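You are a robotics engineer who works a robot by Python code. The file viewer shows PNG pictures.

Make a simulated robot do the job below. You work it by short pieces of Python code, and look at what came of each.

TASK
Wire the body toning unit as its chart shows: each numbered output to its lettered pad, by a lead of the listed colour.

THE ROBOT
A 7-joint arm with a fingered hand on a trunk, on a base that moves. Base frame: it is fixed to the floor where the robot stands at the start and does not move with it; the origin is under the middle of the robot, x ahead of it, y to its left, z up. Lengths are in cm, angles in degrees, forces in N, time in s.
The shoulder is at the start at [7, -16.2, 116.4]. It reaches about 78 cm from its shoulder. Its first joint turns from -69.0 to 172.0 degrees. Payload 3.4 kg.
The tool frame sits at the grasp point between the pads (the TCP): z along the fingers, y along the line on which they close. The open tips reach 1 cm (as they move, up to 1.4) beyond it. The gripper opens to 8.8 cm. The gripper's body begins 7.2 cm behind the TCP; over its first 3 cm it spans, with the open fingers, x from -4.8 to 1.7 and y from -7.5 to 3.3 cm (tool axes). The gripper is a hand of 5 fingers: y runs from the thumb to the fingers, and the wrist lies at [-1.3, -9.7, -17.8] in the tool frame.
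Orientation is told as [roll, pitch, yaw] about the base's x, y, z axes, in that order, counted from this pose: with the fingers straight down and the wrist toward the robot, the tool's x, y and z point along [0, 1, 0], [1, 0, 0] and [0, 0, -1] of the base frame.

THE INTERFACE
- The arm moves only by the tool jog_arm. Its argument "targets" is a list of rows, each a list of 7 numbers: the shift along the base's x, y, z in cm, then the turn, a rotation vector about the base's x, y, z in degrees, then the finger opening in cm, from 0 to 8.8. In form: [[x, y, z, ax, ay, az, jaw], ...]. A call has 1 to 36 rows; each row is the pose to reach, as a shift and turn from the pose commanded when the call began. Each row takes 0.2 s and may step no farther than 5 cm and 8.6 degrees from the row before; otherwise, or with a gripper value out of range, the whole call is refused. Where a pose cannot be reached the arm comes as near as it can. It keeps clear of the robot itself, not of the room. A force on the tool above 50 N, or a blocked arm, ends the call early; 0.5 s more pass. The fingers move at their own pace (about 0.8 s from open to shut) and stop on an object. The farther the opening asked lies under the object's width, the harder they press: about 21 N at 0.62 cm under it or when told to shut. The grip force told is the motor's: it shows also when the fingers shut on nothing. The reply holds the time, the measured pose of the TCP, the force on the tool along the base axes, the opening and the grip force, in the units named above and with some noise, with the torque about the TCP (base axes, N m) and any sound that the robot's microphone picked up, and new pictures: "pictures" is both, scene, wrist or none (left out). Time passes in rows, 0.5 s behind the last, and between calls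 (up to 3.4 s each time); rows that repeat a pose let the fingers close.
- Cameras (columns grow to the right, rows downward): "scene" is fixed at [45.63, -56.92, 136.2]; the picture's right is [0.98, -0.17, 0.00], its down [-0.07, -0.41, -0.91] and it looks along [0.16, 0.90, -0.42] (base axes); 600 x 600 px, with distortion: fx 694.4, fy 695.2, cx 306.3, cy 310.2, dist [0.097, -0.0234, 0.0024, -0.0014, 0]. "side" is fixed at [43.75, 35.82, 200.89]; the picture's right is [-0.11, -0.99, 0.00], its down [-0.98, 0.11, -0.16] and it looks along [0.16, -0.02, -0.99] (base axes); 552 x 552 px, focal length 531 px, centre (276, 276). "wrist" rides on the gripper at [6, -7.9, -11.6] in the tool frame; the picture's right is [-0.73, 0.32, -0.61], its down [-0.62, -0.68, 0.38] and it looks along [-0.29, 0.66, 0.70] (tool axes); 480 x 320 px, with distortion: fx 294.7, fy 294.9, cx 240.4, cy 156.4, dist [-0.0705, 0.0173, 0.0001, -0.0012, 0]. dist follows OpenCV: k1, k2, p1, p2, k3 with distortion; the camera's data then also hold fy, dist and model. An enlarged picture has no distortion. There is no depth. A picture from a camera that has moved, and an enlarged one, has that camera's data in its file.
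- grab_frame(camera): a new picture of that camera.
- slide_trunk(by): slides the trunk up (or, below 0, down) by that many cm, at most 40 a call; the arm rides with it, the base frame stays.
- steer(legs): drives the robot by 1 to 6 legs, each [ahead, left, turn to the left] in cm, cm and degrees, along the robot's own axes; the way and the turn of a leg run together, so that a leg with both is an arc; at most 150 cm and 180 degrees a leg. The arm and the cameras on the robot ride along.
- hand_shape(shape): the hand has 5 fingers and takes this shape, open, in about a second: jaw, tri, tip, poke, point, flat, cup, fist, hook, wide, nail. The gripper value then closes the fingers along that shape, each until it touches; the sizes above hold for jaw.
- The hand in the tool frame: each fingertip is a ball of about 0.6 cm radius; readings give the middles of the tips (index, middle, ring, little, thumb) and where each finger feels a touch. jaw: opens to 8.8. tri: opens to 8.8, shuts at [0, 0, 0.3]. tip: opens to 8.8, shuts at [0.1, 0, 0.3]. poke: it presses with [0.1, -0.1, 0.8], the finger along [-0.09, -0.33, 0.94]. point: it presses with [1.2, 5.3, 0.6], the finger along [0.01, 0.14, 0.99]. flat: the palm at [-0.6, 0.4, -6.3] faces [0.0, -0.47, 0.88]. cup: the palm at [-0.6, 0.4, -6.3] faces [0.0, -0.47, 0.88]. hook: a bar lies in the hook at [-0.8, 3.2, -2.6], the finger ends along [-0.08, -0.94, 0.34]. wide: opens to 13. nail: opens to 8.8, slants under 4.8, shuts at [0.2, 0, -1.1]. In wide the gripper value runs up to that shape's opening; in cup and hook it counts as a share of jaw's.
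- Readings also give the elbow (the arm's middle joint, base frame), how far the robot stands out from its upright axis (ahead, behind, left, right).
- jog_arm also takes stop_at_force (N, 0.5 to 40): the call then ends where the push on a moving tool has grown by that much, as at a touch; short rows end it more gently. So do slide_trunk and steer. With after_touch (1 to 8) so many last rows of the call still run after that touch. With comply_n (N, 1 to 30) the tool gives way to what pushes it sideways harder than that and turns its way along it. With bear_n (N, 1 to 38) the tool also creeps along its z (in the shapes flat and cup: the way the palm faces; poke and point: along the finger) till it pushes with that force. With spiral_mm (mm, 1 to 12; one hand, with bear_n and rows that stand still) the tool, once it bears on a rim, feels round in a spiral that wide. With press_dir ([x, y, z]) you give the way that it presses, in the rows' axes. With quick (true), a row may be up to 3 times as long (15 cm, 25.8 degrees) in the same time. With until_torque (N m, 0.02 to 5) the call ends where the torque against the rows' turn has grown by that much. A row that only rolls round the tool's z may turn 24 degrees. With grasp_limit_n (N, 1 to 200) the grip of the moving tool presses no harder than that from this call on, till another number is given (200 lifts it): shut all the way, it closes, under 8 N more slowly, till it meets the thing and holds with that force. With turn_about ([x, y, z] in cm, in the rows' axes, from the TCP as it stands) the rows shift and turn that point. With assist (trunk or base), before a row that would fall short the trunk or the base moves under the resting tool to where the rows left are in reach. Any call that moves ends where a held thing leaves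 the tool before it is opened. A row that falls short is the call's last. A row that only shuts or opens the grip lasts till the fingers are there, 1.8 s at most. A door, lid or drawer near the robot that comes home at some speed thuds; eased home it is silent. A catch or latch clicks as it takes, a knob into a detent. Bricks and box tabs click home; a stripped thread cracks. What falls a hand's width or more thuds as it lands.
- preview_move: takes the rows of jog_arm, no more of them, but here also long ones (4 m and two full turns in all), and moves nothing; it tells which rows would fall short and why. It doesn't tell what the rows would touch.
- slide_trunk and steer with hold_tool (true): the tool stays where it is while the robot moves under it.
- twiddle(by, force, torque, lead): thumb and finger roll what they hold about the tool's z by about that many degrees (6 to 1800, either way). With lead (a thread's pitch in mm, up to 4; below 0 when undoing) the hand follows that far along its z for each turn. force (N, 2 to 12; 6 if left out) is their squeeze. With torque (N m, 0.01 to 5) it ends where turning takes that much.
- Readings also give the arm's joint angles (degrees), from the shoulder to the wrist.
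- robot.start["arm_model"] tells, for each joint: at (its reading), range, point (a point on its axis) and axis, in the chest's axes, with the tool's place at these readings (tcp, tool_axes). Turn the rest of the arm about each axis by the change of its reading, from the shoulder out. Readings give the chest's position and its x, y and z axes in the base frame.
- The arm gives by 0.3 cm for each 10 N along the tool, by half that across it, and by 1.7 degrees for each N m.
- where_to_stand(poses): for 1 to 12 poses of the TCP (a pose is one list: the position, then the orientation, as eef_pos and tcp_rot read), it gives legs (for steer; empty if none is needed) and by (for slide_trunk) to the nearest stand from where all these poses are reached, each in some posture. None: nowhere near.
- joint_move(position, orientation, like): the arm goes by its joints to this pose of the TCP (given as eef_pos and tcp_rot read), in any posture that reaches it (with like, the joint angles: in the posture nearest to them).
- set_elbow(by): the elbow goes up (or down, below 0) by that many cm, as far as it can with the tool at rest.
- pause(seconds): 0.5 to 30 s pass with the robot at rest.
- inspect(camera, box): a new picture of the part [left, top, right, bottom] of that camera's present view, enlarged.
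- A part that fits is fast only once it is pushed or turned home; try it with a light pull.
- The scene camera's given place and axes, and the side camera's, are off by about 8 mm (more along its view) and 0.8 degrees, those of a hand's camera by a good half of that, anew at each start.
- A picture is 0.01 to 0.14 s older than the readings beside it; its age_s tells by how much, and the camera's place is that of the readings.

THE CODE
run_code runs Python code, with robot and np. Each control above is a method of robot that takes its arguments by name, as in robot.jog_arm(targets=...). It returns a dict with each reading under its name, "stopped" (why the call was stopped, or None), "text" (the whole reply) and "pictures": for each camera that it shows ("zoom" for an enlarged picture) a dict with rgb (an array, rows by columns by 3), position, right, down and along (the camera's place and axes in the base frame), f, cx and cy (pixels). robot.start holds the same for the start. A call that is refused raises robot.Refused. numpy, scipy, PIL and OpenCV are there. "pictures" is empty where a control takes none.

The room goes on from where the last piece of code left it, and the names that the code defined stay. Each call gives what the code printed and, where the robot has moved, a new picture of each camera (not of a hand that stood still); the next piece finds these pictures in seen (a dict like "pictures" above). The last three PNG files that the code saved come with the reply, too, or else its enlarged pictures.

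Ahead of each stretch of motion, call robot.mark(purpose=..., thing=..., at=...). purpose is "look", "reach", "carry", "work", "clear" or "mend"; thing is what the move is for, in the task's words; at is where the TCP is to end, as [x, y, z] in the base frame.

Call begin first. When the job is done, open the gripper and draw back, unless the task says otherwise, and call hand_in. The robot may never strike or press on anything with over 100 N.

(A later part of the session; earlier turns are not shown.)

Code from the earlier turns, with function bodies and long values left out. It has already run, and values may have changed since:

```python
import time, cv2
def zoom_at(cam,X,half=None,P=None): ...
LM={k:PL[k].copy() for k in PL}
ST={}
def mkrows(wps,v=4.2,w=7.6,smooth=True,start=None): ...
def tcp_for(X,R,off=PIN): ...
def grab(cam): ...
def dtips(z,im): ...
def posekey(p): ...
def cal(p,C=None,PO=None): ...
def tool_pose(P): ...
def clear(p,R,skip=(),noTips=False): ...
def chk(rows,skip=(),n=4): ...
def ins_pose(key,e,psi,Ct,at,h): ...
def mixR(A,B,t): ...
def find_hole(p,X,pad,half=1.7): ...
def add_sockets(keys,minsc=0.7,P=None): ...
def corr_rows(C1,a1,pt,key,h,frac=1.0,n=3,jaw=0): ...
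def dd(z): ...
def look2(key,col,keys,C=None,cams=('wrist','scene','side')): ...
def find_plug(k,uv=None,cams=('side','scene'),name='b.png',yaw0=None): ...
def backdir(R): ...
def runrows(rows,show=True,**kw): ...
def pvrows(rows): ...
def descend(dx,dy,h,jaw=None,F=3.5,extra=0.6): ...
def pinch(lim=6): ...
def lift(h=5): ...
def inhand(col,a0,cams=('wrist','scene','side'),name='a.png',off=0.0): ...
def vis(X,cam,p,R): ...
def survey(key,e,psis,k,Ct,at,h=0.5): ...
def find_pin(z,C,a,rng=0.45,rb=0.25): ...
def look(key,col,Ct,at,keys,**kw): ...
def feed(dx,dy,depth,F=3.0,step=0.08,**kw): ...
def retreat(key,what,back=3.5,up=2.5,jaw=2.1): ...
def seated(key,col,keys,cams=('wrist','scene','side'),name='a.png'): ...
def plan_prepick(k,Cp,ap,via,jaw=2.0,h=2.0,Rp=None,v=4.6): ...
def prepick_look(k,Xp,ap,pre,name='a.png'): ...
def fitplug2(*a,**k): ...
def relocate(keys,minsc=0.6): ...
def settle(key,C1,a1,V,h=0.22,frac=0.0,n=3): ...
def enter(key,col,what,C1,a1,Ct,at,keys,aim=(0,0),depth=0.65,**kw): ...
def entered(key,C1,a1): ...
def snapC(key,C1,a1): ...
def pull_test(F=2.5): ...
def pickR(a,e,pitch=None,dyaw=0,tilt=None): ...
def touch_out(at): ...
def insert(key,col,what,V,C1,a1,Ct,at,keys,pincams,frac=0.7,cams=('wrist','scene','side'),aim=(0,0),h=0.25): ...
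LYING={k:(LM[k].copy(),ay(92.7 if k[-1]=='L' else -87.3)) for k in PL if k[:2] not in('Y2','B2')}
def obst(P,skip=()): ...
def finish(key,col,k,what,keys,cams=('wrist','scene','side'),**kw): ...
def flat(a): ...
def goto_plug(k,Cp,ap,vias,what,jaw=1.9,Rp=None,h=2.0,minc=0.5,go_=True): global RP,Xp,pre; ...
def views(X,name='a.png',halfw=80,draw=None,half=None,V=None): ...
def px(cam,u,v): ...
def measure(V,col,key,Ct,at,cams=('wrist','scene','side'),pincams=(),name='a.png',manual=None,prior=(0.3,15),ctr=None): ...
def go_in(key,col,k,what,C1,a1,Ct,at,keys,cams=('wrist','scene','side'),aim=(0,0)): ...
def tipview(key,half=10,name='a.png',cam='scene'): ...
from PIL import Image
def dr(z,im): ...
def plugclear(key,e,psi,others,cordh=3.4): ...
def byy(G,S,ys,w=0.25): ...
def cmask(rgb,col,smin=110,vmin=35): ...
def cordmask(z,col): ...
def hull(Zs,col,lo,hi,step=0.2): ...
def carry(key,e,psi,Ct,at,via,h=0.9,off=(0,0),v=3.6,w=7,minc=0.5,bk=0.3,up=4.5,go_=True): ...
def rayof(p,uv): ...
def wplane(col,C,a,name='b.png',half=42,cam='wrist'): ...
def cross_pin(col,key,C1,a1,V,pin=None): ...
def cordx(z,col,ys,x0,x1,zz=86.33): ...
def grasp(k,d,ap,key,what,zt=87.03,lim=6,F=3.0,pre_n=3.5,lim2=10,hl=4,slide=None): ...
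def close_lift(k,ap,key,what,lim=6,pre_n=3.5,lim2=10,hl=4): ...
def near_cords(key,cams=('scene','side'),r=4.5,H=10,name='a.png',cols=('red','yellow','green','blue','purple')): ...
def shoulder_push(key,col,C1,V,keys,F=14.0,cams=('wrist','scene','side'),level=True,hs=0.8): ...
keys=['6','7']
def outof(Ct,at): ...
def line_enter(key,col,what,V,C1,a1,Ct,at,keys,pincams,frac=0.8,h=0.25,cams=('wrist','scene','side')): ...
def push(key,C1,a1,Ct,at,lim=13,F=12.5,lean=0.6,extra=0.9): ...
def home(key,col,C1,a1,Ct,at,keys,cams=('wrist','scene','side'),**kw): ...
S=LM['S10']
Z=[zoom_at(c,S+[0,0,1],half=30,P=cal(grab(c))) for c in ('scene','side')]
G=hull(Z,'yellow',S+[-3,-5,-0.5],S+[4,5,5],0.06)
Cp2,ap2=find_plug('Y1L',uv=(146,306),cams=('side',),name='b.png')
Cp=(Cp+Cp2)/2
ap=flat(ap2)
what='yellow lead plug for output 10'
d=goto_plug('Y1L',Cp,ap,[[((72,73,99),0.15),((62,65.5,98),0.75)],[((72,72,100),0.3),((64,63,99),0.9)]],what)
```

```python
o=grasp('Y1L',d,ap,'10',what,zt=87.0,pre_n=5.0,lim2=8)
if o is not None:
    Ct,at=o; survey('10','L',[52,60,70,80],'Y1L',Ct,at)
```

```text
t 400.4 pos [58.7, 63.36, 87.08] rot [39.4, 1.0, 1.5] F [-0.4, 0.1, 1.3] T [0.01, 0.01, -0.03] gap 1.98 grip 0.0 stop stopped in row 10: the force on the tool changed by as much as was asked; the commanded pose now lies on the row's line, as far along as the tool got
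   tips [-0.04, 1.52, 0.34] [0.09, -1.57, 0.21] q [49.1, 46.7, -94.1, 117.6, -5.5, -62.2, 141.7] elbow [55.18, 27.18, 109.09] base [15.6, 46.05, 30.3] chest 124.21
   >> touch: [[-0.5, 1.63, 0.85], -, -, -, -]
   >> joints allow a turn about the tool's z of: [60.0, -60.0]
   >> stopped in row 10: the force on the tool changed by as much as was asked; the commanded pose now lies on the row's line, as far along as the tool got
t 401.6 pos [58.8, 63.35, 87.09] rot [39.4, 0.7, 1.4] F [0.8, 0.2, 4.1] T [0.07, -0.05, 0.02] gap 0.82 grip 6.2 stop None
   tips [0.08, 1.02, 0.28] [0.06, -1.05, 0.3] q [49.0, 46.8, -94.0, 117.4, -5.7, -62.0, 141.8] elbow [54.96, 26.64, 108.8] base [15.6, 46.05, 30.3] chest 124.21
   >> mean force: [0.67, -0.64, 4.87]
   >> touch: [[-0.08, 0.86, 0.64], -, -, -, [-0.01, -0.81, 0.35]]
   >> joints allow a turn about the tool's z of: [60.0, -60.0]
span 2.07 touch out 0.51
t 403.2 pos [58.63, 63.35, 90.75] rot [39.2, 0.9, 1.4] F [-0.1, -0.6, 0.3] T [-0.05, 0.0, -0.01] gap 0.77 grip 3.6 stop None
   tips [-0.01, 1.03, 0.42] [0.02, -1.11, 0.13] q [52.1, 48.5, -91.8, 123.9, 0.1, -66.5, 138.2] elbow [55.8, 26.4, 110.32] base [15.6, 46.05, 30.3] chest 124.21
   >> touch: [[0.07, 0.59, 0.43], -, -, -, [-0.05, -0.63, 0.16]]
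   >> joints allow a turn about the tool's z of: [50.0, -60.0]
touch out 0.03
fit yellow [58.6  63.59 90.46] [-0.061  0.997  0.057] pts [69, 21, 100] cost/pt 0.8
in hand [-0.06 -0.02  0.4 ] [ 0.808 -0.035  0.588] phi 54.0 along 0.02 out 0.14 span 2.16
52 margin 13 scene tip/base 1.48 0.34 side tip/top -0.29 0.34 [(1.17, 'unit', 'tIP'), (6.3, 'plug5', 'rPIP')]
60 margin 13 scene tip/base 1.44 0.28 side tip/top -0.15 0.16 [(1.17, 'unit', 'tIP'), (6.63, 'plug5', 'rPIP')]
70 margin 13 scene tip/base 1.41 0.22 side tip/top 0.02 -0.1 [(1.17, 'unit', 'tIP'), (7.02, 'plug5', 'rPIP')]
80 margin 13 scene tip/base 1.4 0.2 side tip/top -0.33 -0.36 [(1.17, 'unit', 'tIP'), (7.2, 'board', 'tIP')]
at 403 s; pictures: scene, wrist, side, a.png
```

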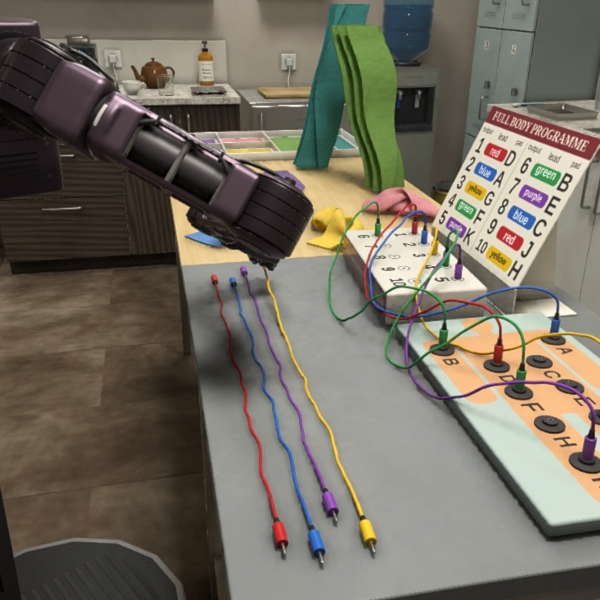

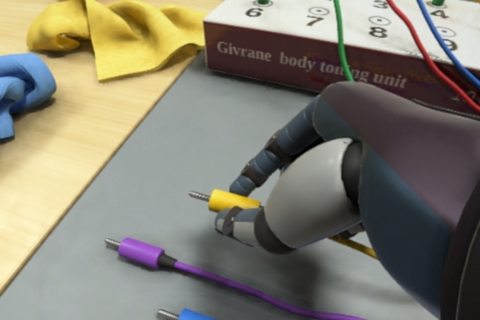

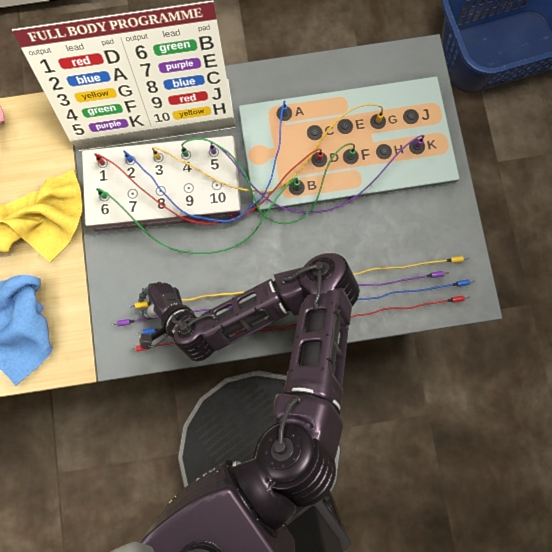

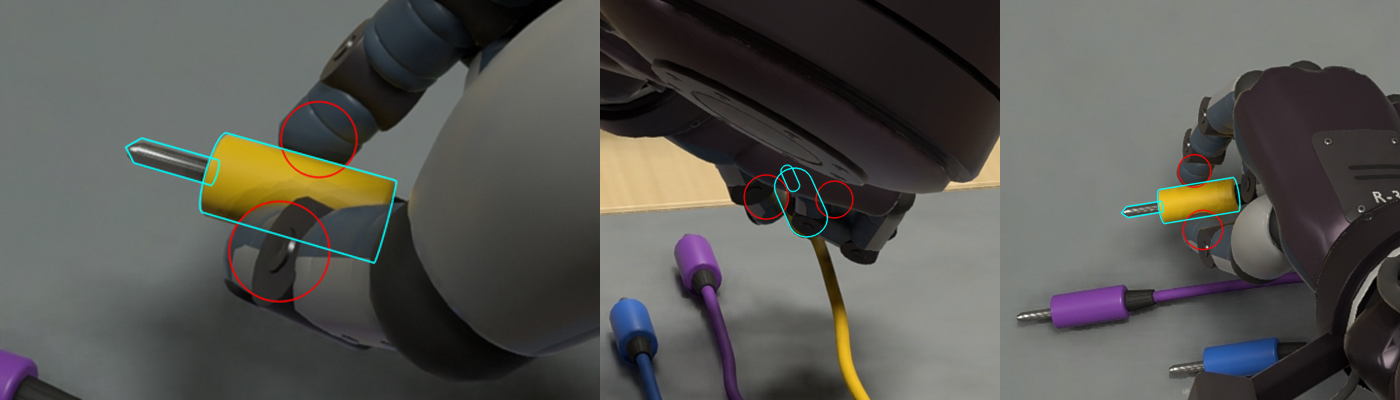

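```python
keys=['10','9','8']
if carry('10','L',60,Ct,at,[((61,59,96),0.15),((72,50,101),0.65)],h=0.9,off=(-0.6,0.35),bk=1.0,up=3.8):
    V,C1,a1,Ct,at=look('10','yellow',Ct,at,keys,pincams=('scene','wrist'))
```

```text
clearance [(2.79, 'unit', 'tTip', 17), (5.94, 'table', 'tTip', 0), (6.36, 'B1L', 'tTip', 0), (6.62, 'plug5', 'iTip', 17)]
18 rows ok
t 407.5 pos [81.24, 46.05, 95.98] rot [-54.2, -1.9, 60.2] F [0.8, -0.9, -1.1] T [0.0, 0.05, 0.0] gap 0.82 grip 4.0 stop None
   tips [-0.01, 1.03, 0.42] [0.15, -1.09, 0.32] q [82.4, 60.0, -114.8, 105.0, 1.5, -57.6, 43.9] elbow [57.42, 22.37, 120.42] base [15.6, 46.05, 30.3] chest 123.88
   >> touch: [[0.09, 0.6, 0.4], -, -, -, [0.09, -0.61, 0.21]]
   >> joints allow a turn about the tool's z of: [30.0, -140.0]
10 0.66 [-0.02  0.12]; 9 0.87 [-0.02  0.13]; 8 0.46 [-0.02  0.14]; 
wrist offset [ 0.04 -0.11  0.01 -0.   -0.   -0.01] cost 0.5
fit pts [58, 71, 46] cost 15.5 wrist shift [ 0.   -0.01 -0.01] tip sd [0.06  0.044 0.019]
fit pts [58, 67, 32] cost 12.3 wrist shift [ 0.   -0.01 -0.01] tip sd [0.015 0.025 0.016]
in hand [-0.01 -0.02  0.45] [0.835 0.051 0.548] phi 56.7 along/out -0.02 0.11 
   tilt 5.4 TIP-hole [-0.47  0.61  0.86] centre-hole [-0.48  0.35  3.54] {'scene': 4.1, 'wrist': 3.81}
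at 407 s; pictures: scene, wrist, side, a.png
```

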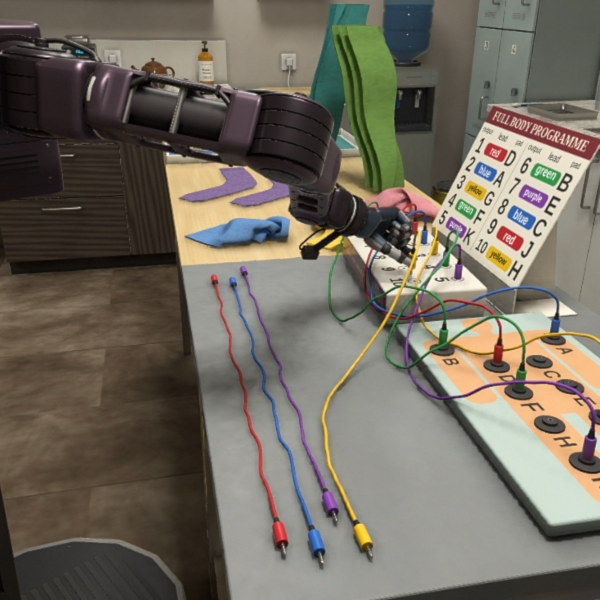

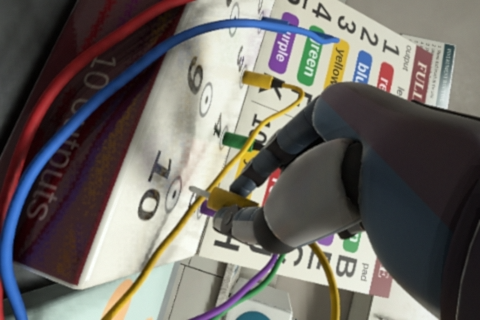

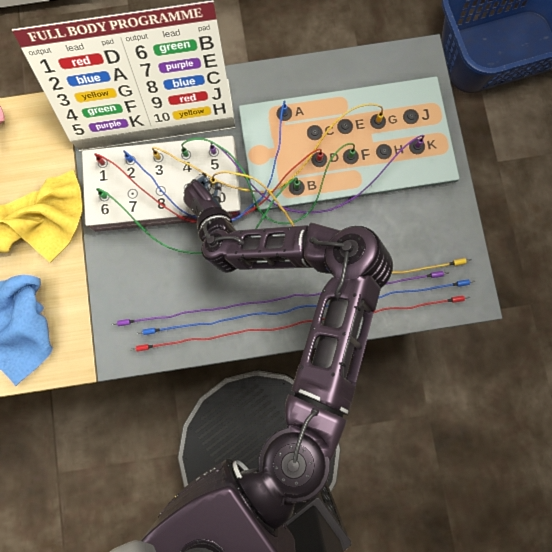

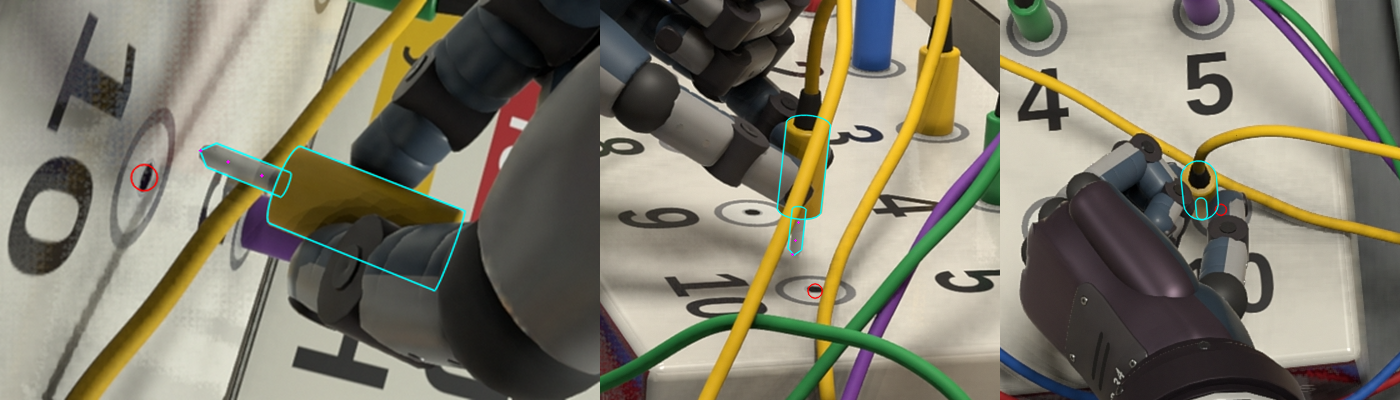

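```python
S=LM['S10'];pt,Rt=tool_pose(V['wrist'])
r0=np.array(corr_rows(C1,a1,pt,'10',0.33,frac=0.85,n=2))
end=r0[-1]
rows=[r0[0],end+[0.1,-0.1,0.03,0,0,0,0]]+[end+[1.9*t,-1.5*t,0.03,0,0,0,0] for t in (0.35,0.7,1.0,1.0,0.7,0.35,0.1)]+[end-[0,0,0.05,0,0,0,0]]*2
robot.mark(purpose='work',thing='yellow cord lying beside output 10',at=(ST['p']+end[:3]).round(1).tolist())
runrows(rows,stop_at_force=4)
V,C1,a1,Ct,at=look('10','yellow',Ct,at,keys,pincams=('scene','wrist'),prior=(0.15,4))
Z=[zoom_at(c,S+[0,0,1],half=30,P=cal(grab(c))) for c in ('scene',)]+[grab('wrist')]
G=hull(Z,'yellow',S+[-0.5,-3,-0.2],S+[4,3,1.65],0.06)
for y in np.arange(-2.4,2.1,0.8):
    g=G[np.abs(G[:,1]-S[1]-y)<0.1]-S
    if len(g):print(round(y,1),np.median(g,0).round(2),len(g))
```

```text
t 410.6 pos [81.84, 45.57, 95.34] rot [-56.1, 2.2, 60.2] F [-0.7, 0.6, 0.1] T [0.0, 0.0, -0.01] gap 0.86 grip 3.5 stop None
   tips [-0.01, 1.03, 0.42] [-0.04, -1.09, 0.14] q [83.1, 58.1, -116.3, 102.6, 3.9, -58.2, 40.2] elbow [57.87, 23.31, 120.25] base [15.6, 46.05, 30.3] chest 123.91
   >> touch: [[0.06, 0.52, 0.3], -, -, -, [0.01, -0.61, 0.17]]
   >> joints allow a turn about the tool's z of: [40.0, -130.0]
10 0.53 [-0.05  0.04]; 9 0.82 [-0.06  0.05]; 8 0.41 [-0.07  0.05]; 
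wrist offset [ 0.01 -0.06 -0.04 -0.    0.   -0.01] cost 0.2
fit pts [56, 70, 73] cost 17.9 wrist shift [-0.    0.01 -0.03] tip sd [0.039 0.052 0.017]
fit pts [39, 47, 58] cost 16.3 wrist shift [-0.01 -0.01  0.01] tip sd [0.016 0.027 0.032]
in hand [0.07 0.03 0.57] [ 0.831 -0.008  0.557] phi 56.2 along/out 0.24 0.19 
   tilt 2.7 TIP-hole [ 0.03 -0.1   0.07] centre-hole [0.09 0.01 2.75] {'scene': 2.92, 'wrist': 3.64}
-2.4 [ 0.58 -2.4   0.76] 64
-1.6 [ 1.06 -1.62  0.94] 87
-0.8 [ 1.54 -0.84  1.06] 122
0.0 [1.96 0.   1.48] 266
0.8 [2.5  0.78 1.54] 60
1.6 [3.1  1.62 1.6 ] 11
at 411 s; pictures: scene, wrist, side, a.png
```

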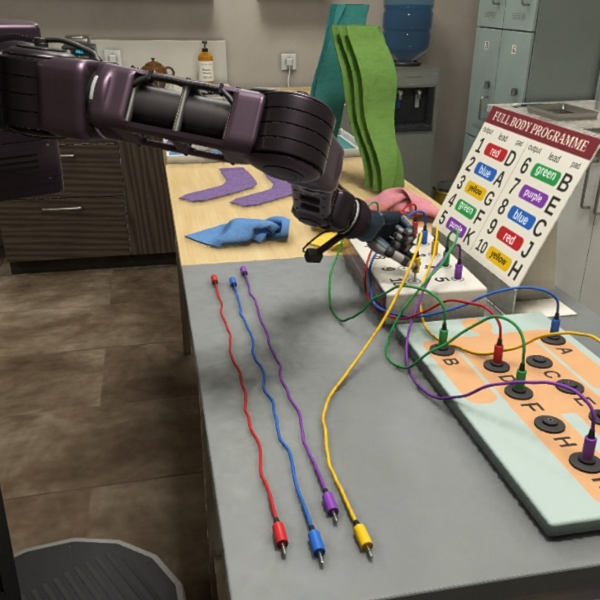

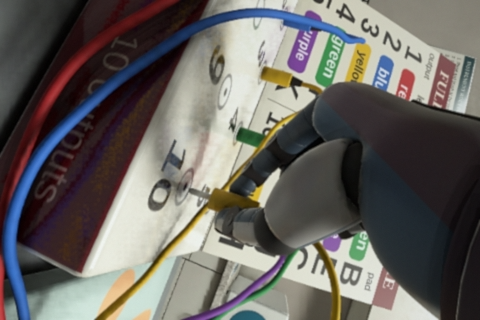

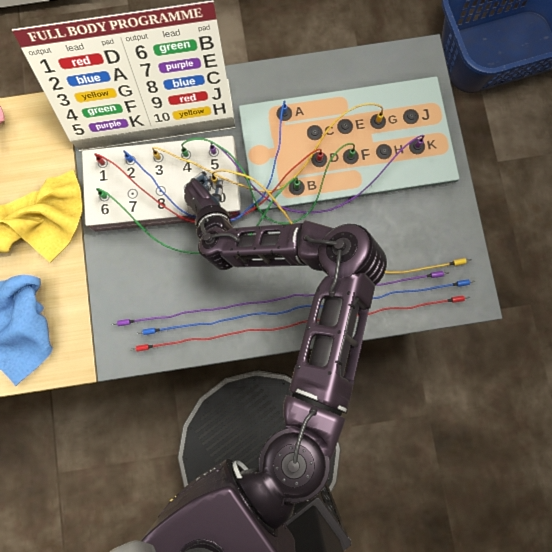

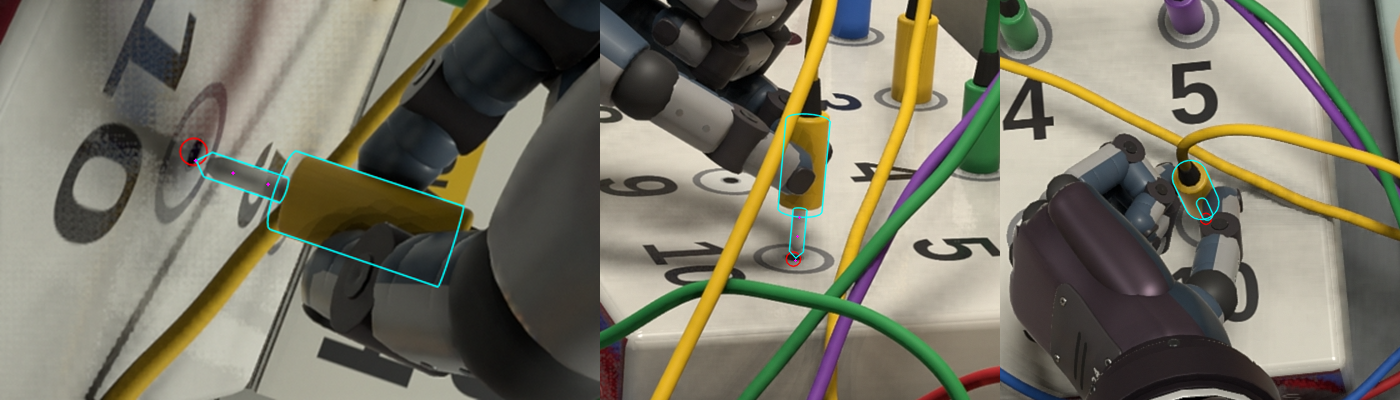

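```python
C1=C1+np.array([0,0,0.15]);Ct=Ct-at*0.15
V,C1,a1,Ct,at=enter('10','yellow',what,C1,a1,Ct,at,keys,name='a.png',prior=(0.15,3),depth=0.75)
ok=entered('10',C1,a1);o_=outof(Ct,at);print('ENTERED',ok,o_,touch_out(at))
if ok and abs(o_)<0.22:
    sn,(V,C1,a1,Ct,at)=home('10','yellow',C1,a1,Ct,at,keys,lim=16,F=15,extra=1.15);print(sn)
```

```text
t 414.1 pos [81.84, 45.72, 94.72] rot [-56.1, 2.2, 60.2] F [0.5, 0.4, 1.2] T [-0.01, -0.04, 0.02] gap 0.73 grip 7.2 stop stopped in row 14: the force on the tool changed by as much as was asked; the commanded pose now lies on the row's line, as far along as the tool got
   tips [-0.01, 1.03, 0.42] [0.06, -0.98, 0.18] q [81.8, 57.9, -116.1, 102.1, 2.8, -58.1, 41.0] elbow [57.98, 23.35, 119.97] base [15.6, 46.05, 30.3] chest 123.91
   >> touch: [[0.07, 0.6, 0.44], -, -, -, [0.18, -0.55, 0.2]]
   >> joints allow a turn about the tool's z of: [40.0, -140.0]
   >> stopped in row 14: the force on the tool changed by as much as was asked; the commanded pose now lies on the row's line, as far along as the tool got
10 0.36 [-0.09 -0.08]; 9 0.81 [-0.11 -0.03]; 8 0.37 [-0.12 -0.01]; 
wrist offset [-0.02 -0.01 -0.11 -0.01  0.01 -0.  ] cost 0.4
fit pts [59, 64, 70] cost 16.6 wrist shift [-0.01  0.04 -0.02] tip sd [0.043 0.054 0.018]
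in hand [-0.1   0.08  0.47] [0.816 0.018 0.578] phi 54.7 along/out -0.01 0.21 
   tilt 1.9 TIP-hole [-0.04 -0.17 -0.37] centre-hole [-0.08 -0.08  2.32] {}
ENTERED True 0.21332943293905474 -0.09
lean [ 0.17 -0.05] depth 2.14
t 417.7 pos [81.92, 45.82, 93.44] rot [-56.5, 2.0, 60.1] F [-1.1, -1.7, 5.6] T [-0.02, -0.01, -0.02] gap 0.64 grip 16.2 stop stopped in row 14: the force on the tool changed by as much as was asked; the commanded pose now lies on the row's line, as far along as the tool got
   tips [0.0, 0.87, 0.3] [0.01, -1.05, 0.26] q [79.3, 56.7, -115.2, 99.8, 0.9, -57.7, 42.4] elbow [58.16, 24.51, 119.22] base [15.6, 46.05, 30.3] chest 123.92
   >> touch: [[0.16, 0.6, 0.32], -, -, -, [0.0, -0.68, 0.26]]
   >> joints allow a turn about the tool's z of: [40.0, -140.0]
   >> heard: snap
   >> stopped in row 14: the force on the tool changed by as much as was asked; the commanded pose now lies on the row's line, as far along as the tool got
SNAP True
10 0.14 [0.03 0.08]; 9 0.87 [0.01 0.08]; 8 0.29 [-0.    0.07]; 
wrist offset [ 0.03 -0.06  0.03  0.   -0.   -0.01] cost 0.2
fit pts [56, 67, 75] cost 12.1 wrist shift [ 0.    0.04 -0.03] tip sd [0.04  0.044 0.018]
in hand [-0.27 -0.02  0.27] [ 0.831 -0.009  0.557] phi 56.2 along/out -0.23 0.15 
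   tilt 2.5 TIP-hole [-0.02 -0.08 -1.34] centre-hole [0.03 0.03 1.34] {}
True
at 418 s; pictures: scene, wrist, side, a.png, b.png
```

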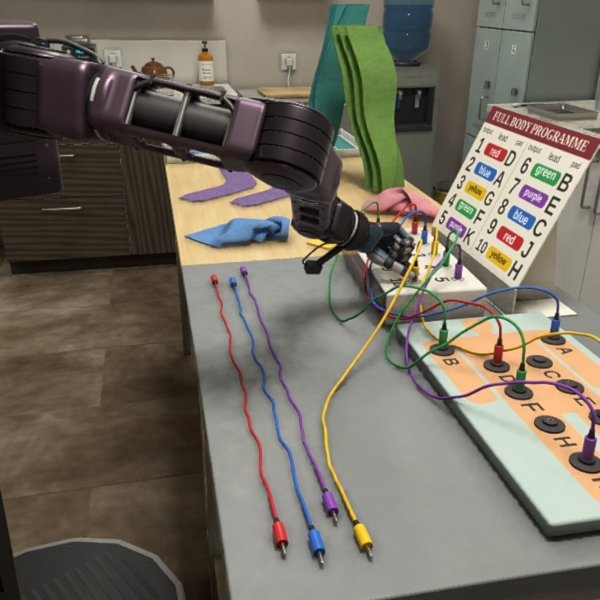

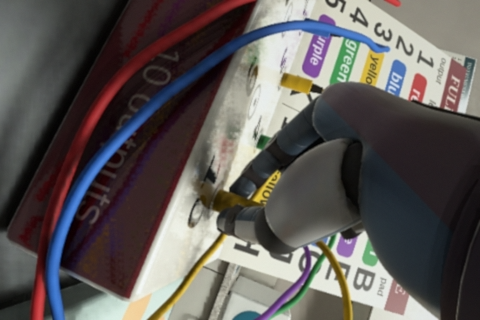

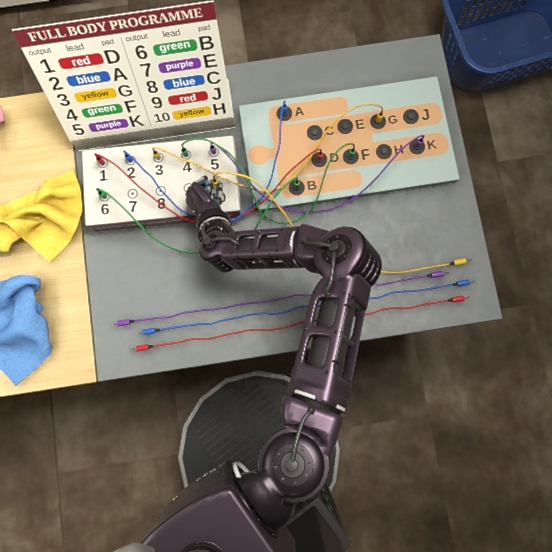

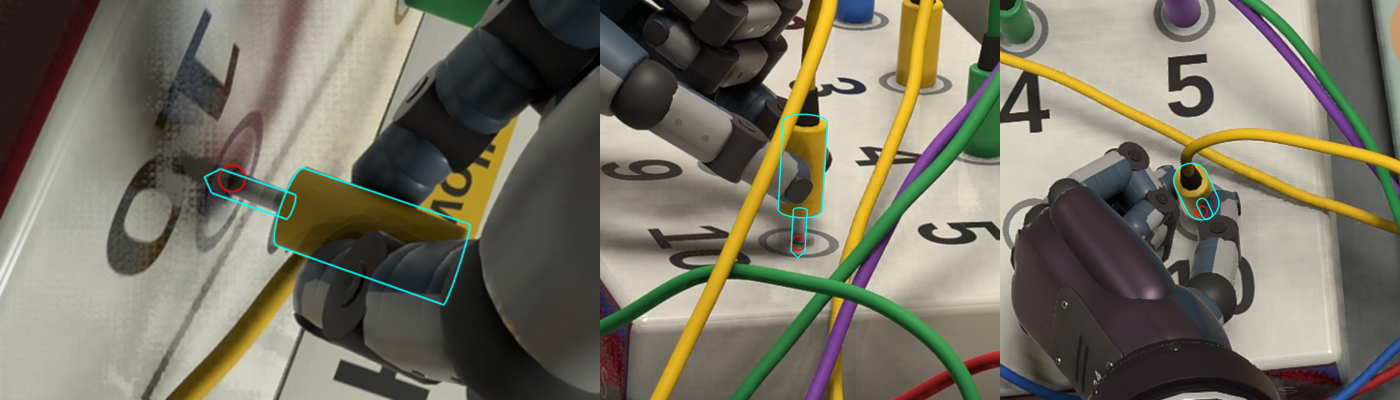

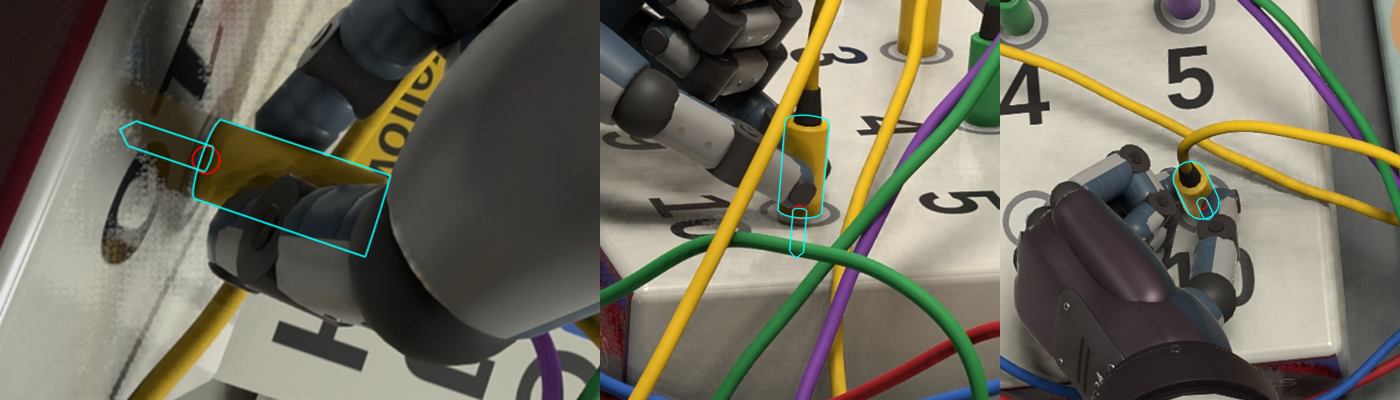

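```python
print(finish('10','yellow','Y1',what,keys,back=3.5,up=3.0))
Cp,ap=find_plug('Y1R',uv=(460,262),name='b.png'); ap=flat(ap)
near_cords('H',cols=('purple','green','yellow'))
LYING.pop('Y1R',None);Rp=pickR(ap,'R');print(clear(tcp_for(np.r_[Cp[:2],86.8],Rp),Rp)[:4])
```

```text
pull: F [-0.2, 0.9, -0.5] pos [81.93, 45.7, 93.66] stopped in row 4:  []
10 0.61 [ 0.02 -0.02]; 9 0.9 [ 0.04 -0.03]; 8 0.38 [ 0.05 -0.06]; 
wrist offset [-0.02  0.03  0.02  0.01 -0.    0.  ] cost 0.1
fit pts [89, 91, 103] cost 12.6 wrist shift [ 0.   -0.   -0.02] tip sd [0.02  0.02  0.014]
SEATED? 10 centre-hole [ 0.02 -0.03  1.35] tilt 1.8
True
fit yellow [60.79 -5.2  86.78] [ 0.078 -0.997  0.013] pts [99, 104] cost/pt 1.01
Y1R [60.79 -5.2  86.78] yaw -85.5 was [61.46 -5.02 86.92]
purple n 254 nearest [-2.5 -1.8  6.3] from [-1.3 -4.5  7. ] to [-4.5  0.4  5.2]
[(-0.12, 'table', 'tTip'), (0.69, 'P1R', 'tIP'), (0.93, 'B1R', 'tIP'), (3.71, 'R1R', 'tMCP')]
at 421 s; pictures: scene, wrist, side, c.png, b.png, a.png
```

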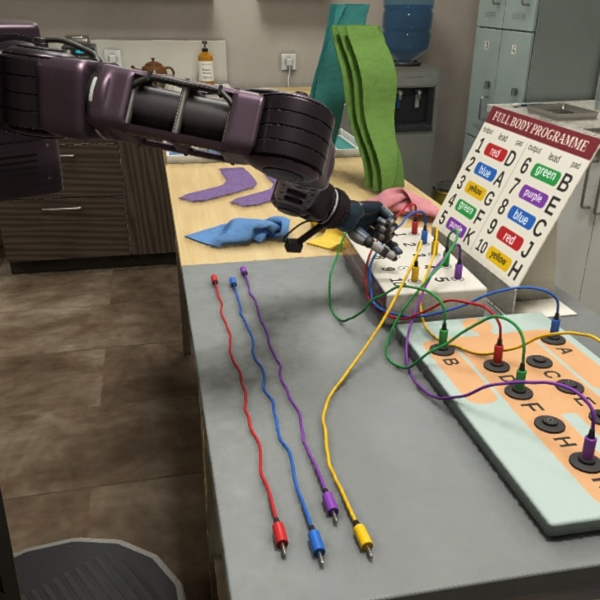

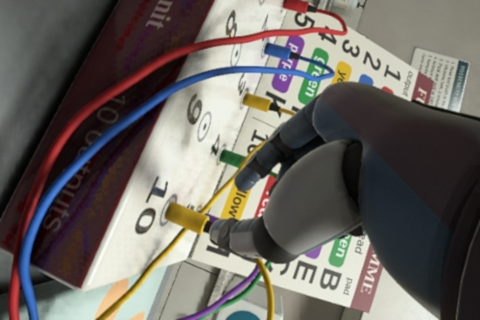

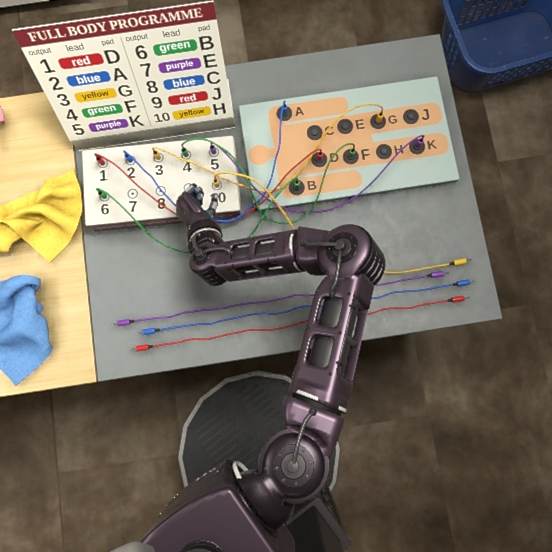

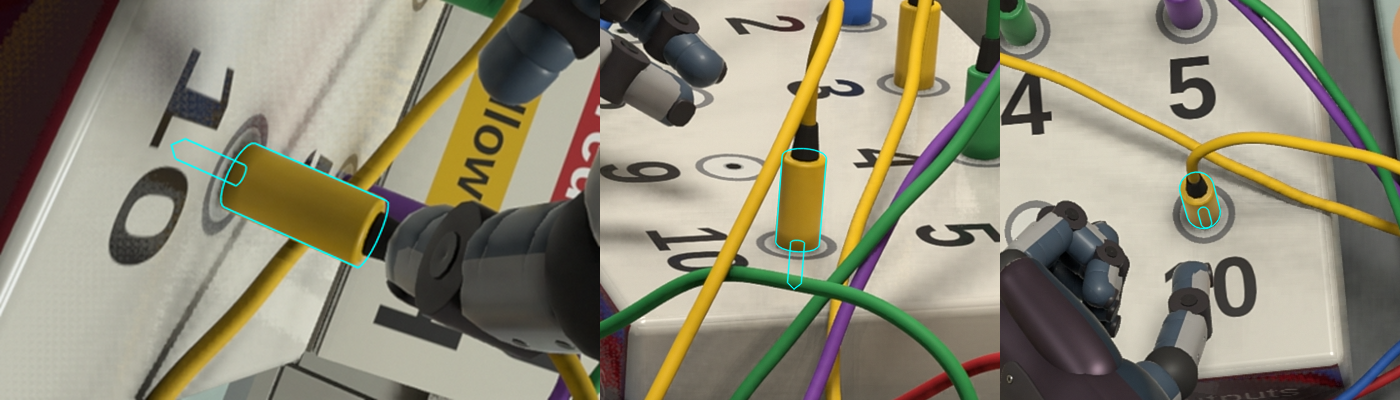

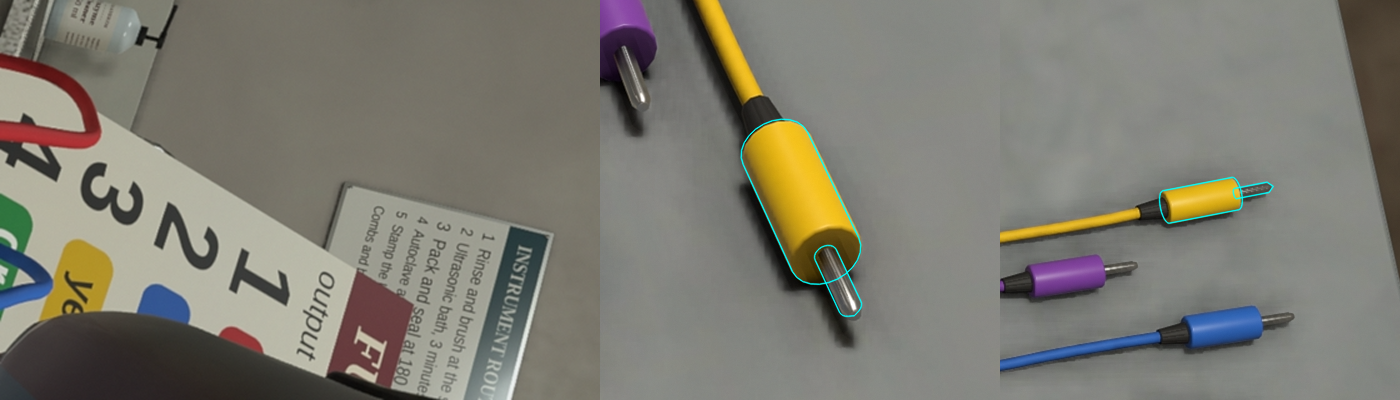

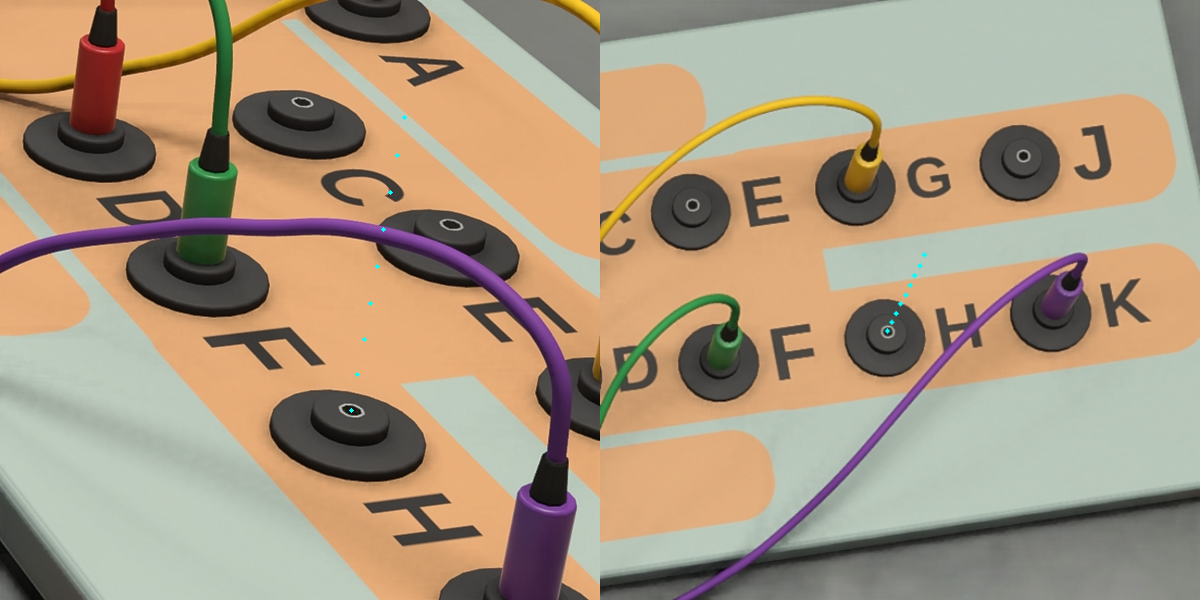

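```python
what='yellow lead plug for pad H'
vias=[[((74,44,102),0.1),((66,18,100),0.6)],[((76,44,103),0.0),((69,22,101),0.45)],[((74,42,103),0.3),((66,15,100),0.85)]]
Rp=pickR(ap,'R',dyaw=-2,pitch=0)
d=goto_plug('Y1R',Cp,ap,vias,what,Rp=Rp)
```

```text
clearance [(2.03, 'table', 'tTip', 15), (2.2, 'P1R', 'tIP', 15), (2.26, 'B1R', 'tIP', 15), (4.82, 'R1R', 'tIP', 15)]
via [((74, 44, 102), 0.1), ((66, 18, 100), 0.6)] 16 rows; at pick [(0.65, 'table', 'iDIP'), (0.68, 'P1R', 'tIP'), (1.04, 'B1R', 'tIP')]
t 427.6 pos [60.75, -4.78, 88.99] rot [-51.6, 0.2, 2.3] F [0.3, 0.2, 0.1] T [0.0, -0.02, 0.0] gap 1.84 grip 0.1 stop None
   tips [0.04, 1.53, 0.43] [-0.01, -1.73, 0.31] q [-16.9, 16.3, 68.8, 99.7, 7.2, -48.8, -47.7] elbow [28.8, 22.25, 96.13] base [15.6, 46.05, 30.3] chest 123.86
   >> joints allow a turn about the tool's z of: [290.0, -130.0]
cam tool [60.85 -4.83 89.09] reading [60.75 -4.78 88.99] to go [-0.02 -0.2   0.11]
at 428 s; pictures: scene, wrist, side, a.png
```

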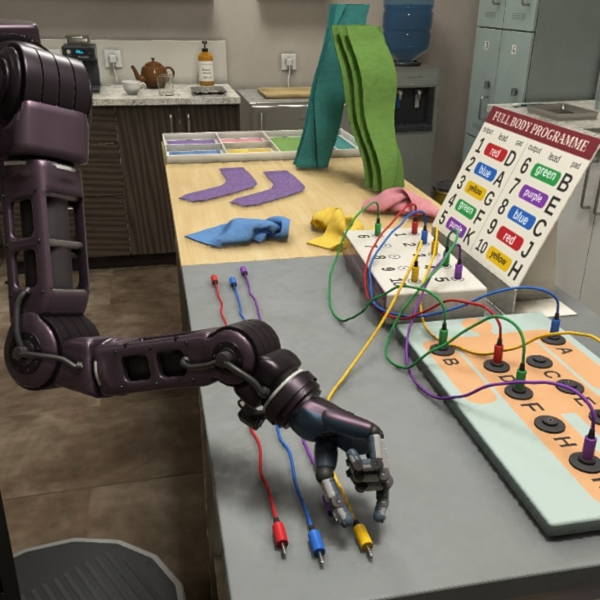

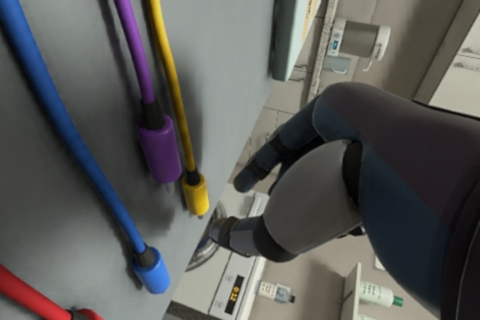

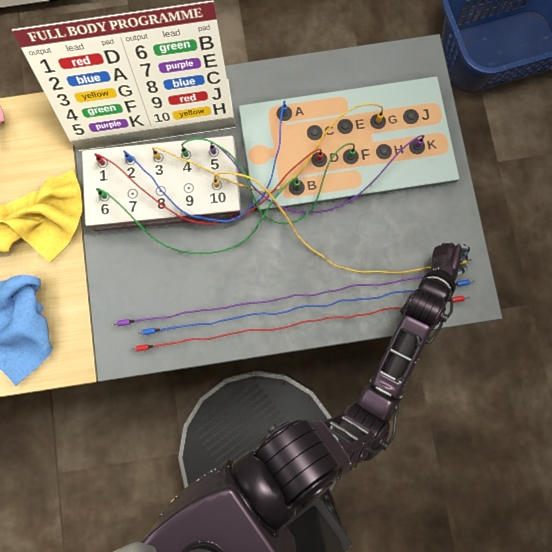

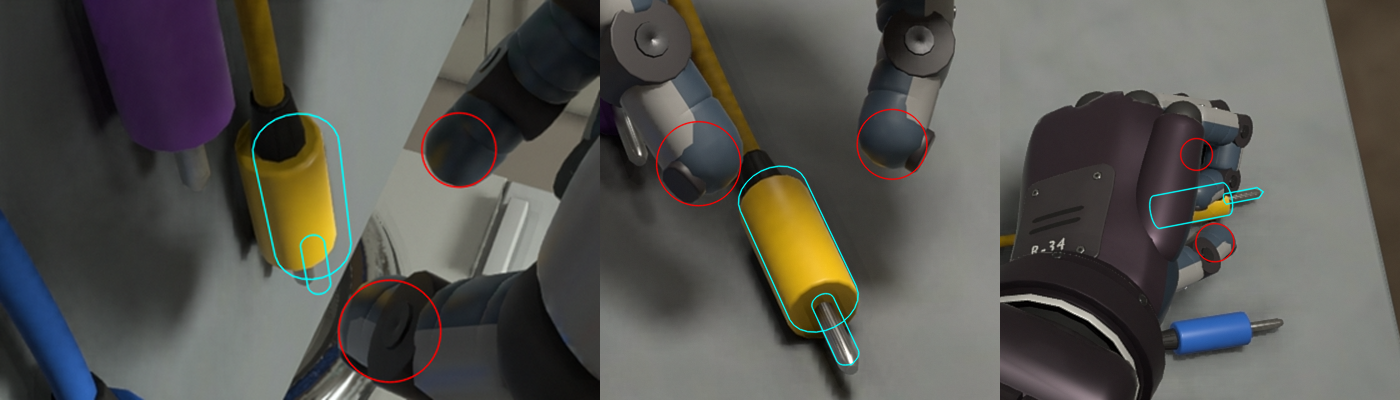

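```python
o=grasp('Y1R',d,ap,'H',what,zt=86.9,lim2=7)
if o is not None:
    Ct,at=o; survey('H','R',[-62,-70,-78,-85],'Y1R',Ct,at)
    carry('H','R',-80,Ct,at,[((64,-3,97),0.2),((78,5,101),0.7)],h=0.9,go_=False)
    views(ST['p']+ST['R']@Ct,draw=dtips)
```

```text
t 431.1 pos [60.81, -5.05, 86.7] rot [-51.6, 0.2, 2.3] F [0.1, -0.2, 0.5] T [-0.01, -0.03, 0.02] gap 2.1 grip 0.1 stop stopped in row 14: the force on the tool changed by as much as was asked; the commanded pose now lies on the row's line, as far along as the tool got
   tips [-0.09, 1.55, 0.33] [-0.08, -1.68, 0.26] q [-16.4, 15.9, 68.1, 95.0, 6.5, -43.8, -47.8] elbow [28.94, 22.66, 95.7] base [15.6, 46.05, 30.3] chest 123.86
   >> touch: [-, -, -, -, [0.24, -1.88, 1.07]]
   >> joints allow a turn about the tool's z of: [290.0, -120.0]
   >> stopped in row 14: the force on the tool changed by as much as was asked; the commanded pose now lies on the row's line, as far along as the tool got
t 432.2 pos [60.8, -5.0, 86.67] rot [-51.9, -0.3, 2.4] F [1.4, -0.1, 5.8] T [0.0, -0.05, -0.02] gap 1.78 grip 6.2 stop None
   tips [-0.06, 1.19, 0.17] [0.0, -1.08, 0.03] q [-16.4, 15.7, 68.0, 94.9, 6.5, -43.2, -47.8] elbow [29.23, 22.42, 95.89] base [15.6, 46.05, 30.3] chest 123.87
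   >> mean force: [0.78, -0.27, 4.18]
   >> touch: [[0.16, 1.24, 0.72], -, -, -, [0.09, -0.73, 0.43]]
   >> joints allow a turn about the tool's z of: [290.0, -120.0]
span 2.28 touch out 0.91
t 433.8 pos [60.6, -4.83, 90.6] rot [-51.8, 0.0, 2.4] F [-0.8, 0.5, -0.2] T [-0.01, 0.0, -0.01] gap 1.38 grip 2.4 stop None
   tips [0.03, 1.14, 0.31] [-0.04, -0.98, 0.19] q [-18.0, 17.4, 69.2, 101.7, 8.1, -51.2, -47.0] elbow [28.65, 21.62, 96.17] base [15.6, 46.05, 30.3] chest 123.93
   >> touch: [[0.0, 0.81, 0.33], -, -, -, [0.0, -0.42, 0.22]]
   >> joints allow a turn about the tool's z of: [290.0, -140.0]
touch out 0.04
fit yellow [60.94 -5.08 90.47] [ 0.098 -0.988  0.119] pts [57, 85, 20] cost/pt 0.68
in hand [0.   0.18 0.31] [-0.707  0.056  0.705] phi -45.1 along 0.04 out 0.05 span 2.12
-62 margin 25 scene tip/base -0.43 -0.26 side tip/top -0.61 0.86 [(1.62, 'board', 'lPIP'), (2.86, 'plugK', 'mPIP')]
-70 margin 25 scene tip/base -0.05 -0.18 side tip/top -0.3 0.87 [(1.62, 'board', 'lPIP'), (3.07, 'plugK', 'iPIP')]
-78 margin 25 scene tip/base 0.53 -0.45 side tip/top -0.09 0.87 [(1.62, 'board', 'lPIP'), (3.33, 'plugK', 'iPIP')]
-85 margin 22 scene tip/base 0.61 -0.35 side tip/top 0.03 0.87 [(1.62, 'board', 'lPIP'), (3.62, 'plugK', 'iPIP')]
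clearance [(3.79, 'plugK', 'mPIP', 20), (3.92, 'board', 'lPIP', 20), (4.2, 'plugF', 'tIP', 20), (4.77, 'P1R', 'tTip', 0)]
21 rows ok
NOT MOVED
at 434 s; pictures: scene, wrist, side, a.png
```

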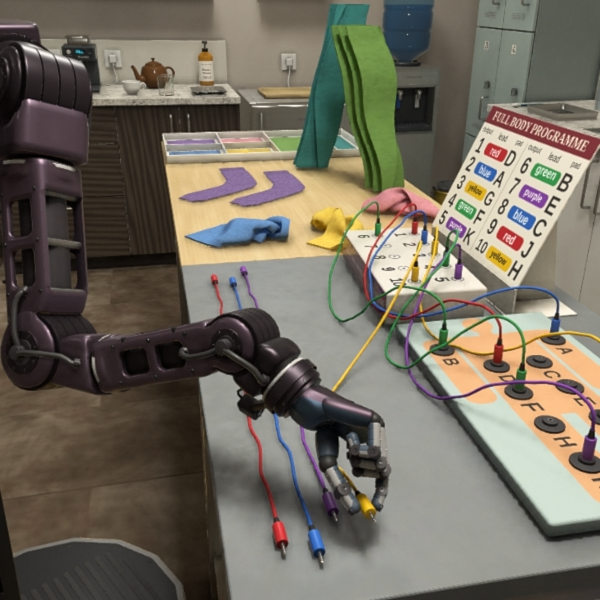

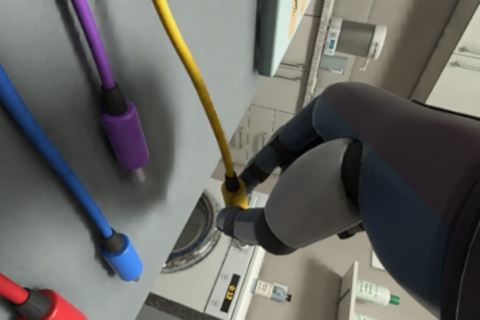

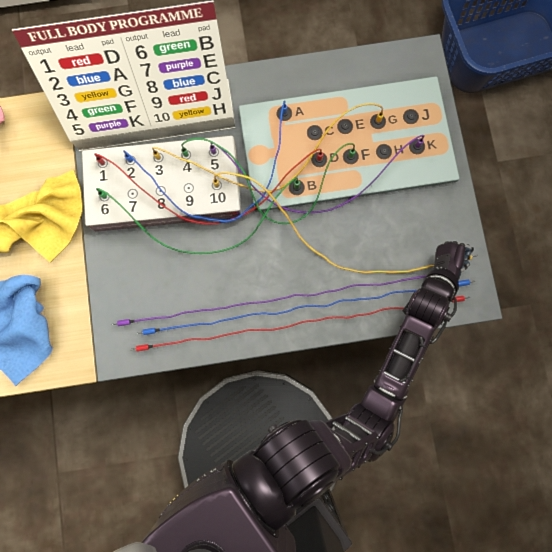

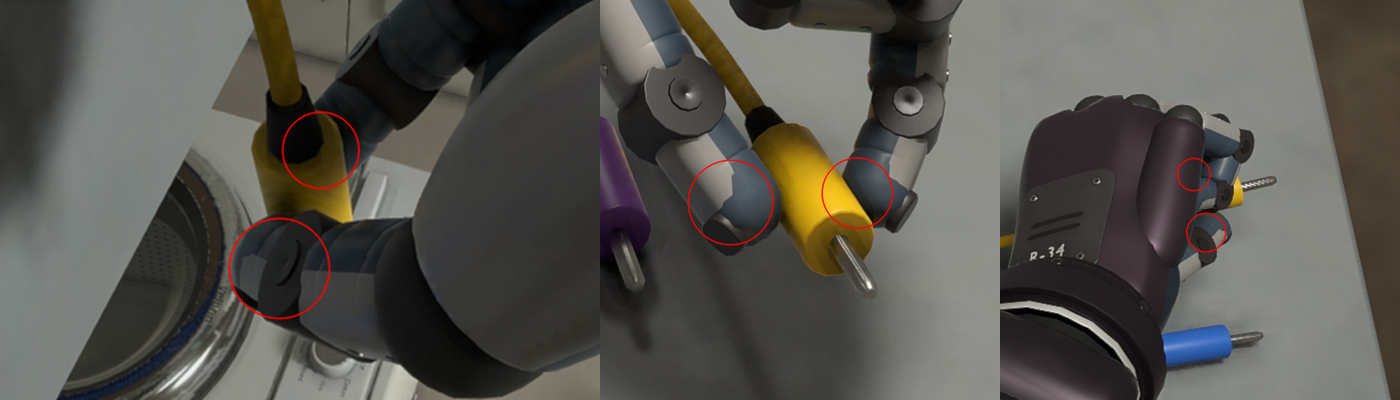

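```python
def carry(key,e,psi,Ct,at,via,h=0.9,off=(0,0),v=3.6,w=7,minc=0.5,bk=0.3,up=4.5,go_=True,**kw):
    ph,Rh=ins_pose(key,e,psi,Ct,at,h);ph=ph+[off[0],off[1],0];b=backdir(Rh)
    wp=[(np.array(p,float),mixR(ST['R'],Rh,t),0) for p,t in via]+[(ph+b*bk+[0,0,up],mixR(ST['R'],Rh,0.97),0),(ph,Rh,0,1.8)]
    rows=mkrows(wp,v=v,w=w);c=chk(rows,skip=(key,))
    if c>minc and pvrows(rows) and go_:runrows(rows,**kw);return True
    print('NOT MOVED');Image.new('RGB',(8,8)).save('a.png');return False
at2=at.copy();at2[1]=0.01;at2/=np.linalg.norm(at2)
keys=['E','J','C']
if carry('H','R',-80,Ct,at2,[((64,-3,97),0.2),((79,5,101.5),0.72)],h=0.9,up=6.0,bk=0.2,grasp_limit_n=9):
    V,C1,a1,Ct,at=look('H','yellow',Ct,at2,keys,pincams=('scene',))
```

```text
clearance [(3.87, 'plugK', 'mPIP', 21), (3.96, 'board', 'tTip', 21), (4.1, 'plugF', 'tIP', 21), (4.76, 'P1R', 'tTip', 0)]
22 rows ok
t 438.8 pos [86.95, 7.87, 92.86] rot [45.0, 0.5, -79.9] F [0.5, 0.4, 0.0] T [-0.01, -0.02, -0.02] gap 1.39 grip 3.8 stop None
   tips [0.14, 1.13, 0.23] [-0.01, -0.86, 0.23] q [45.6, 20.5, 79.6, 67.0, -23.5, -41.8, 37.6] elbow [53.98, 34.51, 104.71] base [15.6, 46.05, 30.3] chest 123.95
   >> touch: [[0.01, 0.86, 0.3], -, -, -, [0.07, -0.42, 0.2]]
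   >> joints allow a turn about the tool's z of: [70.0, -50.0]
E 0.84 [-0.05 -0.06]; J 0.32 [-0.88 -0.48]; 
wrist offset [ 0.06 -0.01  0.04 -0.   -0.01 -0.  ] cost 0.2
fit pts [56, 6, 85] cost 8.4 wrist shift [ 0.03  0.05 -0.01] tip sd [0.058 0.048 0.13 ]
fit pts [55, 0, 84] cost 7.0 wrist shift [ 0.04  0.08 -0.03] tip sd [0.014 0.019 0.043]
in hand [0.12 0.13 0.19] [-0.742  0.078  0.666] phi -48.1 along/out -0.07 0.0 
   tilt 5.1 TIP-hole [ 0.17 -0.41  1.06] centre-hole [ 0.28 -0.2   3.74] {'scene': 4.72}
at 439 s; pictures: scene, wrist, side, a.png
```

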